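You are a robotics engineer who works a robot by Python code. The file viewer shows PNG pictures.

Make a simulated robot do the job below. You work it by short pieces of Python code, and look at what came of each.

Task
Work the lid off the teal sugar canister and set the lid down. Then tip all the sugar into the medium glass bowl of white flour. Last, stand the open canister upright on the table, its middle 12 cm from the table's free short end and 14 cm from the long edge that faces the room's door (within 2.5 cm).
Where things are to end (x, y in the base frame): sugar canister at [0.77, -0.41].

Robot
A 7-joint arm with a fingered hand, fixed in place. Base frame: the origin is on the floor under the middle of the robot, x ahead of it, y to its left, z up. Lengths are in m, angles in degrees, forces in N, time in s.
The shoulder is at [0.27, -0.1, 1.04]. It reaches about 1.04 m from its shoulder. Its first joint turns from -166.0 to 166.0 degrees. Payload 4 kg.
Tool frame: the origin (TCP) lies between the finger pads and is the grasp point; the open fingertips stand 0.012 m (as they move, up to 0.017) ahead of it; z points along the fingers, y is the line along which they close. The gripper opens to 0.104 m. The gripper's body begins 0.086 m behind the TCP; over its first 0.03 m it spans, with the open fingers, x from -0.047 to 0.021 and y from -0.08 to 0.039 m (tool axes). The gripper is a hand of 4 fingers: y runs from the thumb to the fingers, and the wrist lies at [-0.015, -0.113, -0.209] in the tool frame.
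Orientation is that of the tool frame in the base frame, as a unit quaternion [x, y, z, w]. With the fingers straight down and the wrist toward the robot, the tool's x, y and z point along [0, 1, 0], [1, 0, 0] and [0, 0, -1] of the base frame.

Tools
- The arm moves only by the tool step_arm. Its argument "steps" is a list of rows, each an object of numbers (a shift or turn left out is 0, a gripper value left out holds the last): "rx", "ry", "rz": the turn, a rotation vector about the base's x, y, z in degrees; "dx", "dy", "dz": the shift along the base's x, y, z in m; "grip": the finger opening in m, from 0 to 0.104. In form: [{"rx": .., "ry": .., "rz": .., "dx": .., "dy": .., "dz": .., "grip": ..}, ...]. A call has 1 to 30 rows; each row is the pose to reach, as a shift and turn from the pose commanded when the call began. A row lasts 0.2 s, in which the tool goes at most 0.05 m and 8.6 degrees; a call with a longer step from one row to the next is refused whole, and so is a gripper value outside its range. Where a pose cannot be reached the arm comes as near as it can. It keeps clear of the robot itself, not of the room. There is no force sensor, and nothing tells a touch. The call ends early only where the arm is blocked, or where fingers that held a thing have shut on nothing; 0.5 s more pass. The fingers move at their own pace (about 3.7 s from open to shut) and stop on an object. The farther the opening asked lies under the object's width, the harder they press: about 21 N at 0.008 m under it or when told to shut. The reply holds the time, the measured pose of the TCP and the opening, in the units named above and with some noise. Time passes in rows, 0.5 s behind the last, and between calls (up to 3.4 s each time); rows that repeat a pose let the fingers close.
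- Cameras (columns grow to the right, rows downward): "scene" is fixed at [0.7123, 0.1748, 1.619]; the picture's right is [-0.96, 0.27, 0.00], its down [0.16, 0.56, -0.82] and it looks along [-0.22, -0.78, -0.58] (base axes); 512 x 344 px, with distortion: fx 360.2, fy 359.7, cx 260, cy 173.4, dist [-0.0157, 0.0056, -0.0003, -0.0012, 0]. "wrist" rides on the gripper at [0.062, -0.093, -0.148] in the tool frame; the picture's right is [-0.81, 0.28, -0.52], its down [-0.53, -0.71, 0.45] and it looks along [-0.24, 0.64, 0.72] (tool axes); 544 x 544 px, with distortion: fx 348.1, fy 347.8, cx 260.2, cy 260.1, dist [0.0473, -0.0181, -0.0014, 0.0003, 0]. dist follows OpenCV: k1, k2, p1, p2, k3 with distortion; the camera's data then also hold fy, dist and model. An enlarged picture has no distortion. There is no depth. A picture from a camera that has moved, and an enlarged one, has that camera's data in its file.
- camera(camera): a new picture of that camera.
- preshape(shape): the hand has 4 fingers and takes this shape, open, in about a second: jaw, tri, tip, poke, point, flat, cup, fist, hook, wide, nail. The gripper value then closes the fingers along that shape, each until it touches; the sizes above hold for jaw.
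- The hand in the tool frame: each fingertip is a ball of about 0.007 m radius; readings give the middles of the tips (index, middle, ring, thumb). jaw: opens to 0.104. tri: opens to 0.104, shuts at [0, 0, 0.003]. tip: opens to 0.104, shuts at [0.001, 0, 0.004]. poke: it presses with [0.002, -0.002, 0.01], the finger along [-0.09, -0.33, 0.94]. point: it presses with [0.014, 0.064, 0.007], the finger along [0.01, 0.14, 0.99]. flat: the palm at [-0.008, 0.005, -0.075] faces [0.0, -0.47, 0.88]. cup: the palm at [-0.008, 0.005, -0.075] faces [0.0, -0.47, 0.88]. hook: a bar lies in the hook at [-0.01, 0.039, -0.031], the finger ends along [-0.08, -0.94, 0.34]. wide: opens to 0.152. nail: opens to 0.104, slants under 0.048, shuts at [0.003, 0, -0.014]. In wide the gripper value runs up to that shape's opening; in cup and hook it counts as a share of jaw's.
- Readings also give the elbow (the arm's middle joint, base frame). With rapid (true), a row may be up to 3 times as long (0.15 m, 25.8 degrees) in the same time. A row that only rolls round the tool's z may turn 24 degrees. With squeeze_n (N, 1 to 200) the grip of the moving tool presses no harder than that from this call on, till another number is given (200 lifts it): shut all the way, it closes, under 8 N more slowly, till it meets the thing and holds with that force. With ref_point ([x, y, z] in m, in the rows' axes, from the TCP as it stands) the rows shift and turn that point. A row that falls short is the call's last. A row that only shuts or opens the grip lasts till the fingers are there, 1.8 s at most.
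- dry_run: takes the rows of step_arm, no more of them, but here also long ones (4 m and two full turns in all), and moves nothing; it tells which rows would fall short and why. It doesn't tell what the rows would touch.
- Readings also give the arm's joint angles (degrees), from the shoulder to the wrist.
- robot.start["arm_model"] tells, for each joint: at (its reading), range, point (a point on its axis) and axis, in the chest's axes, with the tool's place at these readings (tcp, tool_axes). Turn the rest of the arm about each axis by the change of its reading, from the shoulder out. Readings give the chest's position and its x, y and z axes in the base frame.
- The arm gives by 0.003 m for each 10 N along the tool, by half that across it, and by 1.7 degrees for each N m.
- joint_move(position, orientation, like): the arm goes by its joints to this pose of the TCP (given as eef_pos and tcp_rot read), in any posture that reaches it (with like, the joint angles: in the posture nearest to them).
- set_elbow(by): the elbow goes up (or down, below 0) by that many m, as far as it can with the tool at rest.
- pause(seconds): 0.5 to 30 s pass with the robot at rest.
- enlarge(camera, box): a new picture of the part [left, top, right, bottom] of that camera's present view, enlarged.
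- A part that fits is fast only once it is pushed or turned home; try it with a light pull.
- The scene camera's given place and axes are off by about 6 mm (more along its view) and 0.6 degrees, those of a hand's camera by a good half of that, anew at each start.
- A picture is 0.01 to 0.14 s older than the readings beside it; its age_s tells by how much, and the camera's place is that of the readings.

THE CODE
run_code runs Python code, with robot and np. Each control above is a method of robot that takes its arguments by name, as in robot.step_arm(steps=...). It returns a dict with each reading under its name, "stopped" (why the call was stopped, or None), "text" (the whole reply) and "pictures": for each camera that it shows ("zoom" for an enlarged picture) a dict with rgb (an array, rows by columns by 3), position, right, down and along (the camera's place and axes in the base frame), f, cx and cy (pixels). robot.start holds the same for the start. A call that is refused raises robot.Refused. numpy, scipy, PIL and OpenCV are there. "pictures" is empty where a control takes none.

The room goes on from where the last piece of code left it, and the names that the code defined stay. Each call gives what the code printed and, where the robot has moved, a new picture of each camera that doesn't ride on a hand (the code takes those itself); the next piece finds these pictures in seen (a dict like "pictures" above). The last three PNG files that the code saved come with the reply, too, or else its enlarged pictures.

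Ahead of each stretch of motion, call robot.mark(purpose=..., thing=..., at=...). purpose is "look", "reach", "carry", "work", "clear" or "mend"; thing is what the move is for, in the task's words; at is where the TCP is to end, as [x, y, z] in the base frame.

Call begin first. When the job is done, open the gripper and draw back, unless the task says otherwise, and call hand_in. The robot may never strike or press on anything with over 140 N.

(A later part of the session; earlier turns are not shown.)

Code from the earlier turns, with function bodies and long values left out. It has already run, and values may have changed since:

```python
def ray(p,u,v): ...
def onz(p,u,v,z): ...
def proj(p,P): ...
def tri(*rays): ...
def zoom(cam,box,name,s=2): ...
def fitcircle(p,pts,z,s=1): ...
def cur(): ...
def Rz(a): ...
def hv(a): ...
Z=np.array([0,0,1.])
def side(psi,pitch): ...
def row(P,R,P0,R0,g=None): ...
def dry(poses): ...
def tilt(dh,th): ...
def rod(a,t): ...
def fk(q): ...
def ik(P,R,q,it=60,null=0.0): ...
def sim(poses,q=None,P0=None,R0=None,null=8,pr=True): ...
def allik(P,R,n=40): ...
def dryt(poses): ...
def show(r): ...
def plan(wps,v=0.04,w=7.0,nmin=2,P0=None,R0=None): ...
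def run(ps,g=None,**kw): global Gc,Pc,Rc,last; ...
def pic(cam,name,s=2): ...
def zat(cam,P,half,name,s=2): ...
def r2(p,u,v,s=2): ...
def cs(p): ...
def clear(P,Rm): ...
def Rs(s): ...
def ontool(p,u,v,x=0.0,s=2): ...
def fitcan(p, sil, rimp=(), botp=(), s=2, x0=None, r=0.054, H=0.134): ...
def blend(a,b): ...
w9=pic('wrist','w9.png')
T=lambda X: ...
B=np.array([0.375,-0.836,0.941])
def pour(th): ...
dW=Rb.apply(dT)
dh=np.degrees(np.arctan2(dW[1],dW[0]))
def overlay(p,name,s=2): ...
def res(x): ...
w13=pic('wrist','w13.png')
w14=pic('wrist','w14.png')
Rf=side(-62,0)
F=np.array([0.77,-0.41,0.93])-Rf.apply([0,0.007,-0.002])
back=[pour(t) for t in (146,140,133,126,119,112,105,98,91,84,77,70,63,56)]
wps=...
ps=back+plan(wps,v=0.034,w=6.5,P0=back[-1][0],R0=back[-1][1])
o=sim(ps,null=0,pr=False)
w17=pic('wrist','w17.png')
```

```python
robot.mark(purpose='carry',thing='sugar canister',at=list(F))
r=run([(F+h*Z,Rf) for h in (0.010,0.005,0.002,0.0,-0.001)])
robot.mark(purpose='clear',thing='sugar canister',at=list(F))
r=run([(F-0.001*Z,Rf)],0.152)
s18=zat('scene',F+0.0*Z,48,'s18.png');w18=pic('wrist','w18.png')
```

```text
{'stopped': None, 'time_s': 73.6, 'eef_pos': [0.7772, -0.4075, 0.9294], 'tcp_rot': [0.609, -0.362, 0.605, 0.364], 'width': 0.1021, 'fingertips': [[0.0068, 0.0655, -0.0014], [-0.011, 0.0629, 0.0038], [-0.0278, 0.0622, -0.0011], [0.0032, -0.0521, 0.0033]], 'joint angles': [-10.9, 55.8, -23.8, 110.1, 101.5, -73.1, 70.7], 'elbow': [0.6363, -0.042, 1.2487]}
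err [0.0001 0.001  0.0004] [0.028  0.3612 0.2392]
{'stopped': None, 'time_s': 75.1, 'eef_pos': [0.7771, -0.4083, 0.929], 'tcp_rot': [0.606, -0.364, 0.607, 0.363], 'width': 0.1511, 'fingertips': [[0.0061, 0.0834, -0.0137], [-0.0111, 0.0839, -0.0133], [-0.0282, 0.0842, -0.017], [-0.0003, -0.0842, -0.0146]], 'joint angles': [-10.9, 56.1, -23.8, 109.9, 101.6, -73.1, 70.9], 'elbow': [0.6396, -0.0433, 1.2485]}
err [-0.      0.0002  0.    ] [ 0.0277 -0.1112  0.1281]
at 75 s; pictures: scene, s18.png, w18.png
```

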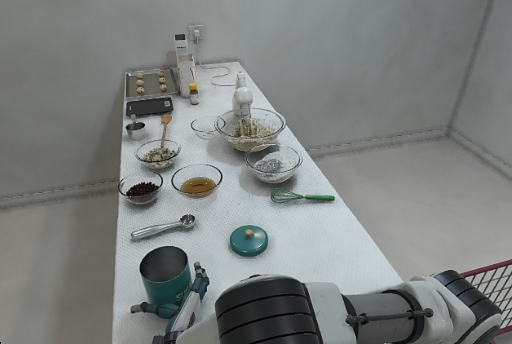

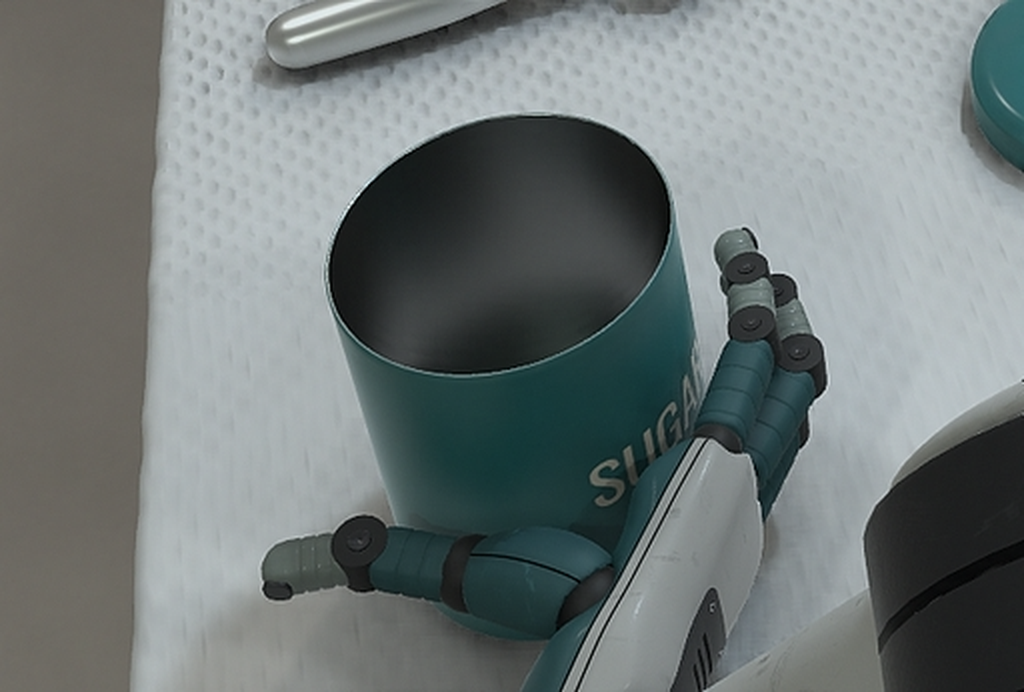

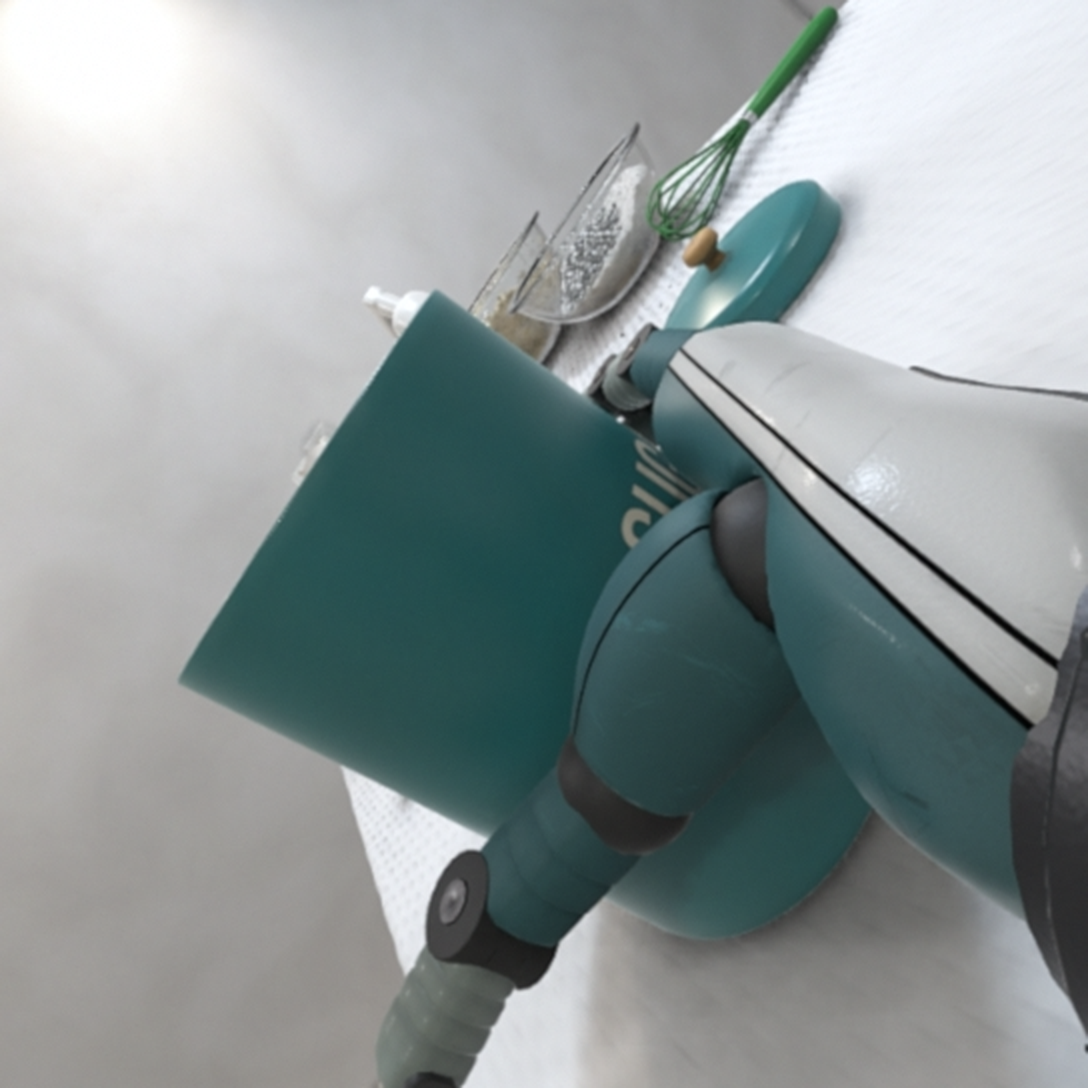

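```python
Re=side(-62,28);dirw=Re.apply(np.array([-0.90,0.28,0.80]));dirw/=np.linalg.norm(dirw)
cam=np.array([0.77,-0.41,0.99])-dirw*0.35;E=cam-Re.apply([0.062,-0.093,-0.148]);print(E,dirw)
b1=F-0.035*hv(-62)+0.006*hv(-152)+0.015*Z
wps=[(b1,Rf),(b1-0.012*hv(-62)+0.13*Z,side(-62,8)),(E,Re)]
sim(wps,null=0)
robot.mark(purpose='clear',thing='sugar canister',at=list(E))
r=run(plan(wps,v=0.03))
wz=zat('wrist',[0.77,-0.41,0.97],95,'wz.png');s19=zat('scene',[0.77,-0.41,0.93],48,'s19.png');SF=pic('scene','sf.png',3)
```

```text
[ 0.7678 -0.4352  1.1971] [-0.0922 -0.309  -0.9466]
[-14.  53. -23. 114. 103. -75.  72.] err 0.000 elb [ 0.62 -0.03  1.27] wr [ 0.76 -0.14  0.93]
[-16.  33. -24. 117. 104. -76.  51.] err 0.000 elb [ 0.52 -0.05  1.38] wr [ 0.75 -0.13  1.09]
[ -6.  20. -23. 101. 115. -73.   7.] err 0.000 elb [ 0.45 -0.1   1.43] wr [ 0.78 -0.21  1.28]
{'stopped': None, 'time_s': 78.3, 'eef_pos': [0.7675, -0.436, 1.1962], 'tcp_rot': [0.735, -0.441, 0.441, 0.265], 'width': 0.1514, 'fingertips': [[0.0061, 0.0834, -0.0137], [-0.0102, 0.0827, -0.0126], [-0.0282, 0.0842, -0.017], [-0.0003, -0.0842, -0.0146]], 'joint angles': [-6.3, 19.3, -23.5, 100.6, 115.2, -73.4, 6.5], 'elbow': [0.4464, -0.0977, 1.4288]}
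err [-0.0003 -0.0008 -0.0009] [0.0303 0.0543 0.0522]
at 78 s; pictures: scene, wz.png, s19.png, sf.png
```

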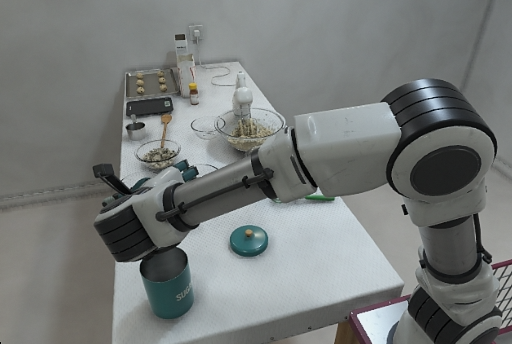

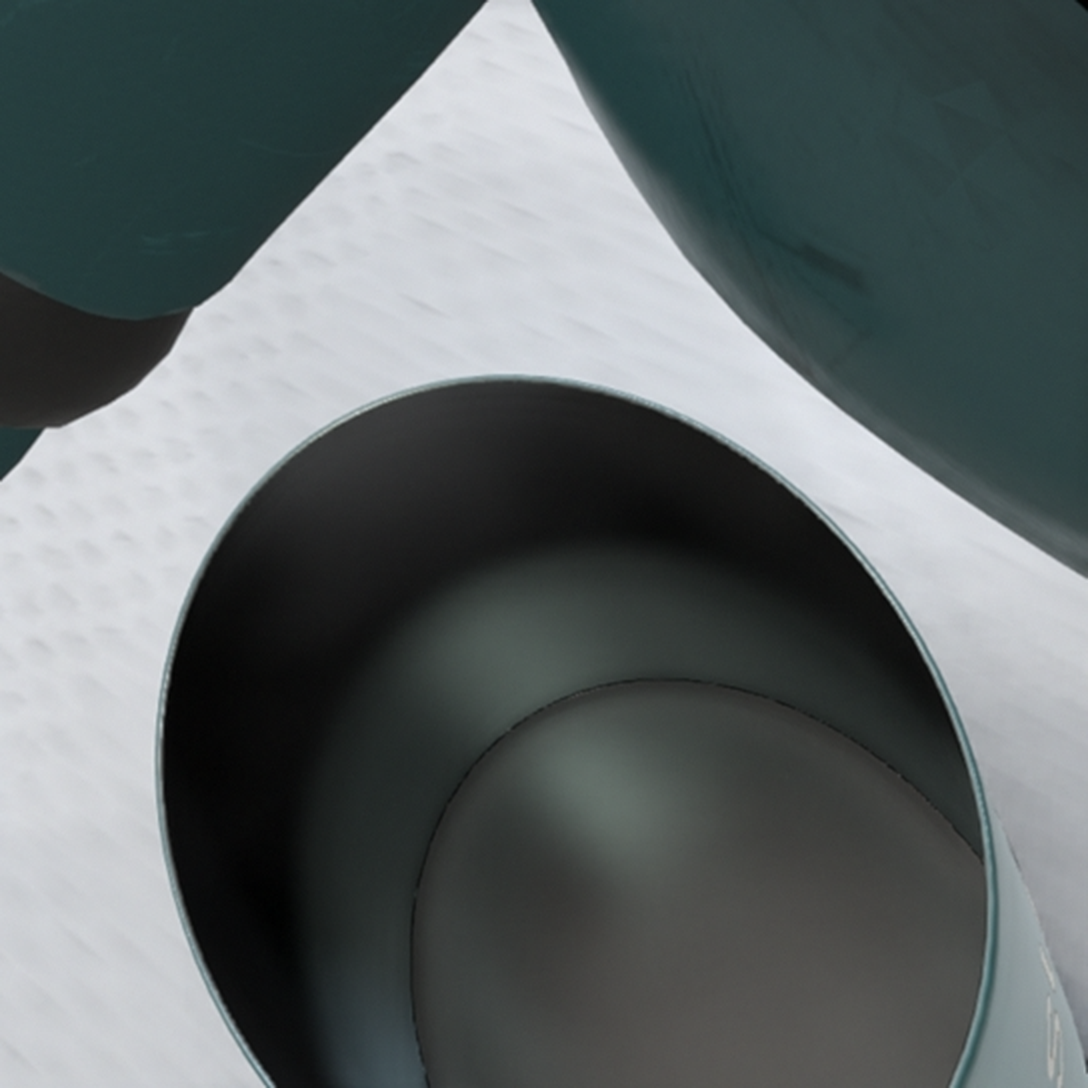

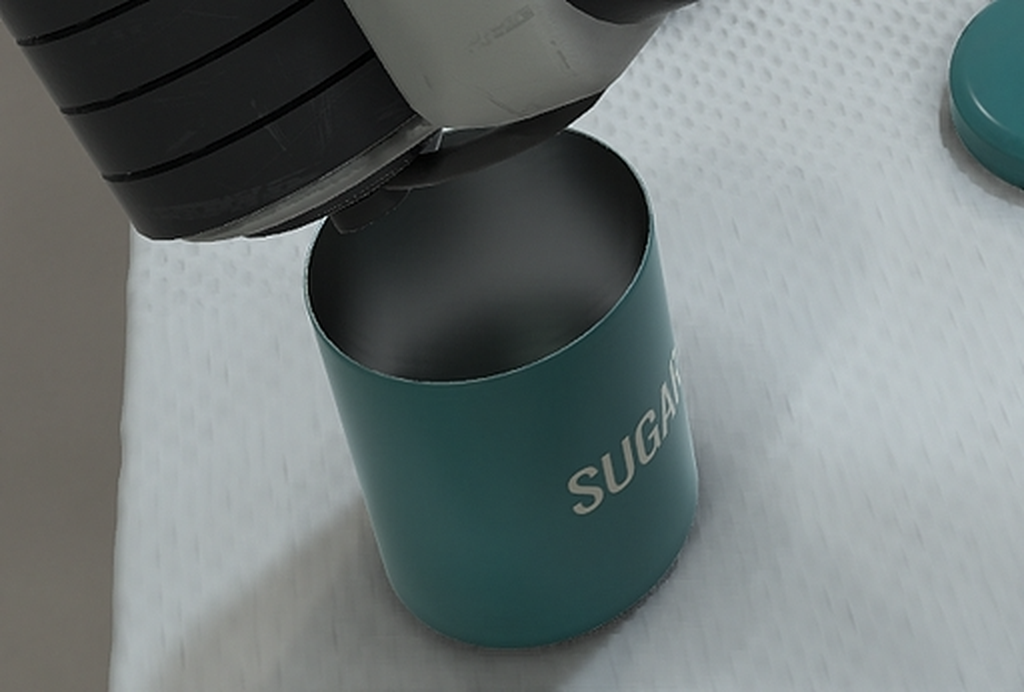

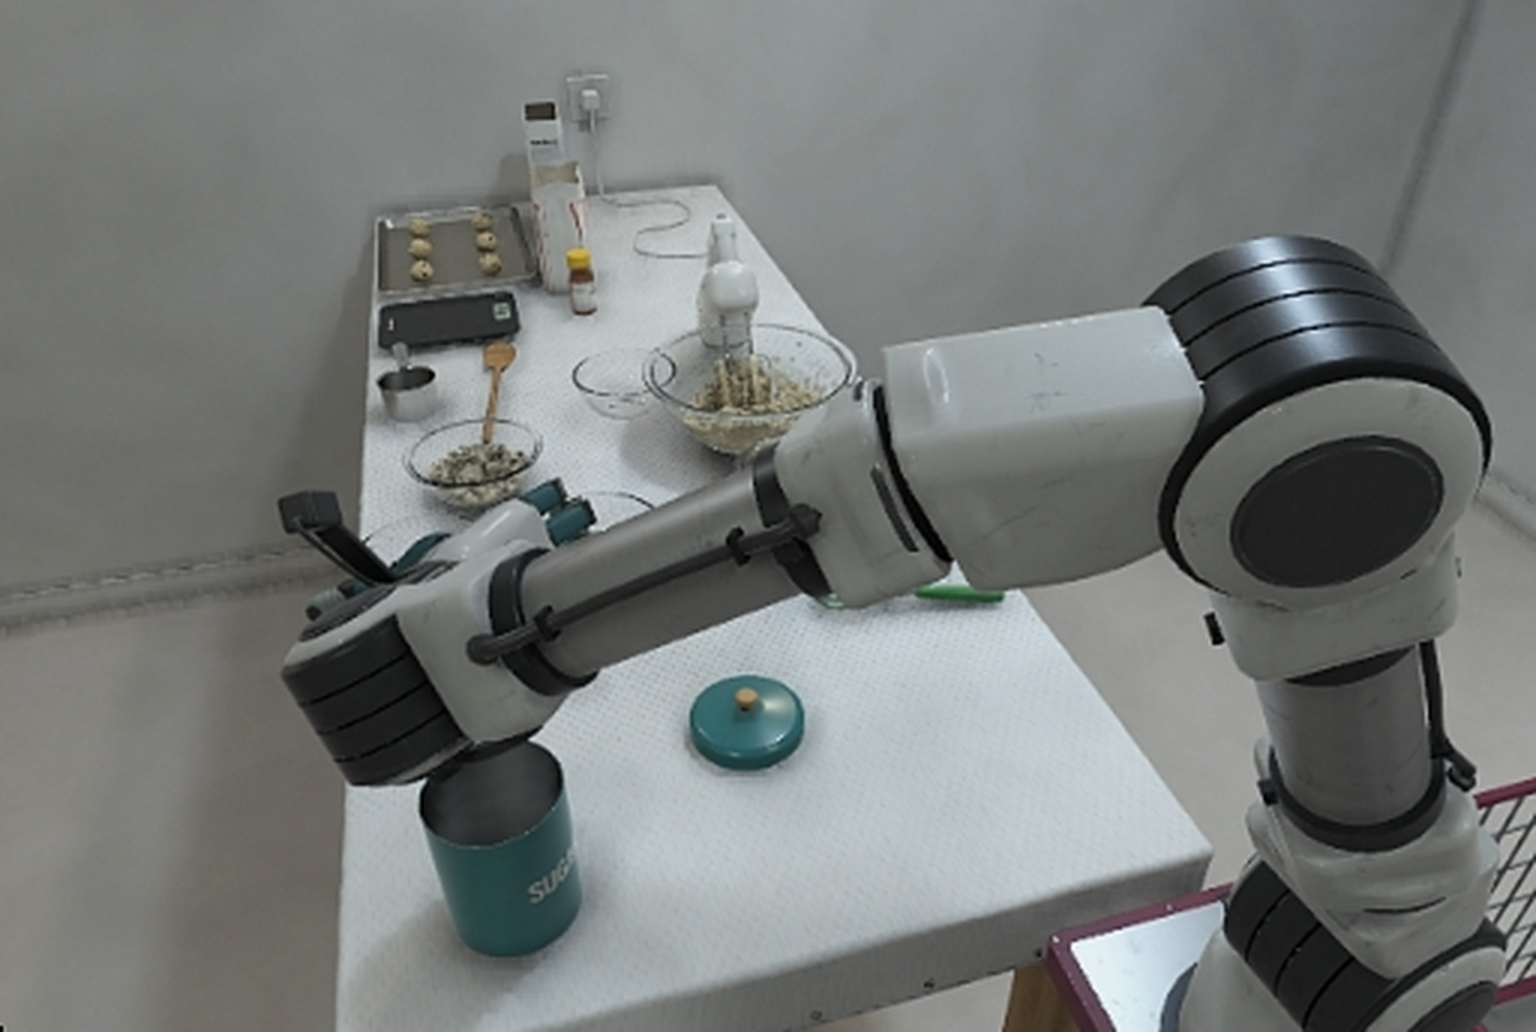

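```python
print(fitcircle(cs(s19),[(392,585),(425,625),(500,648),(570,640),(640,600),(685,545),(697,500)],0.857,2))
print(fitcircle(wz,[(156,760),(195,575),(330,425),(510,374),(700,422),(880,570),(980,780),(995,950),(200,975)],0.992,2))
print('edge',onz(cs(s19),115/2,550/2,0.857),onz(cs(SF),200,331.3,0.857))
wf=pic('wrist','wf.png')
```

```text
(array([ 0.7679, -0.4053,  0.0536]), np.float64(0.0003627249184921799))
(array([ 0.7656, -0.4084,  0.0536]), np.float64(0.0003311872566228169))
edge [ 0.9092 -0.4278  0.857 ] [ 0.7142 -0.3033  0.857 ]
at 78 s; pictures: wf.png
```

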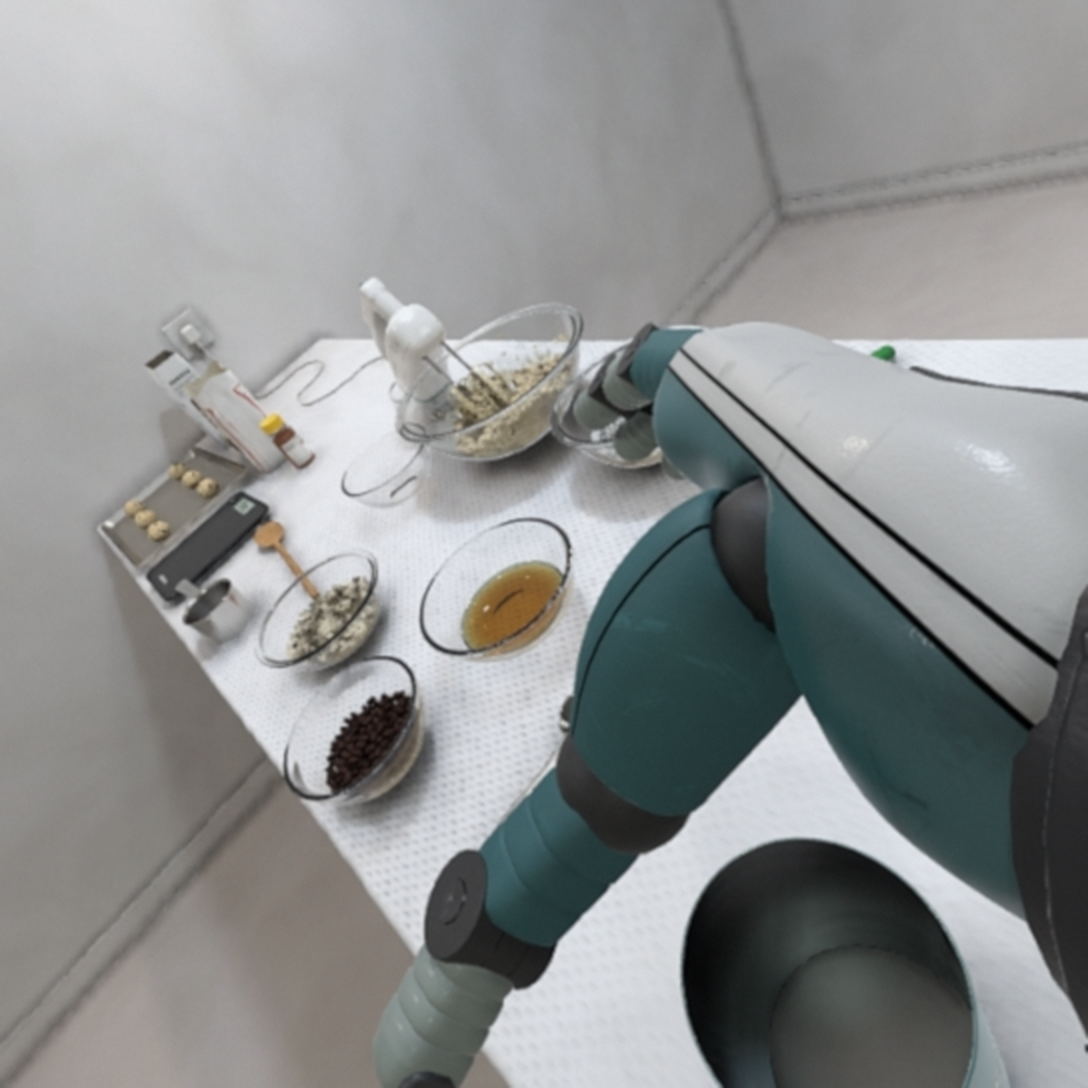

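Request:
hand_in()

```text
Handed in.
```

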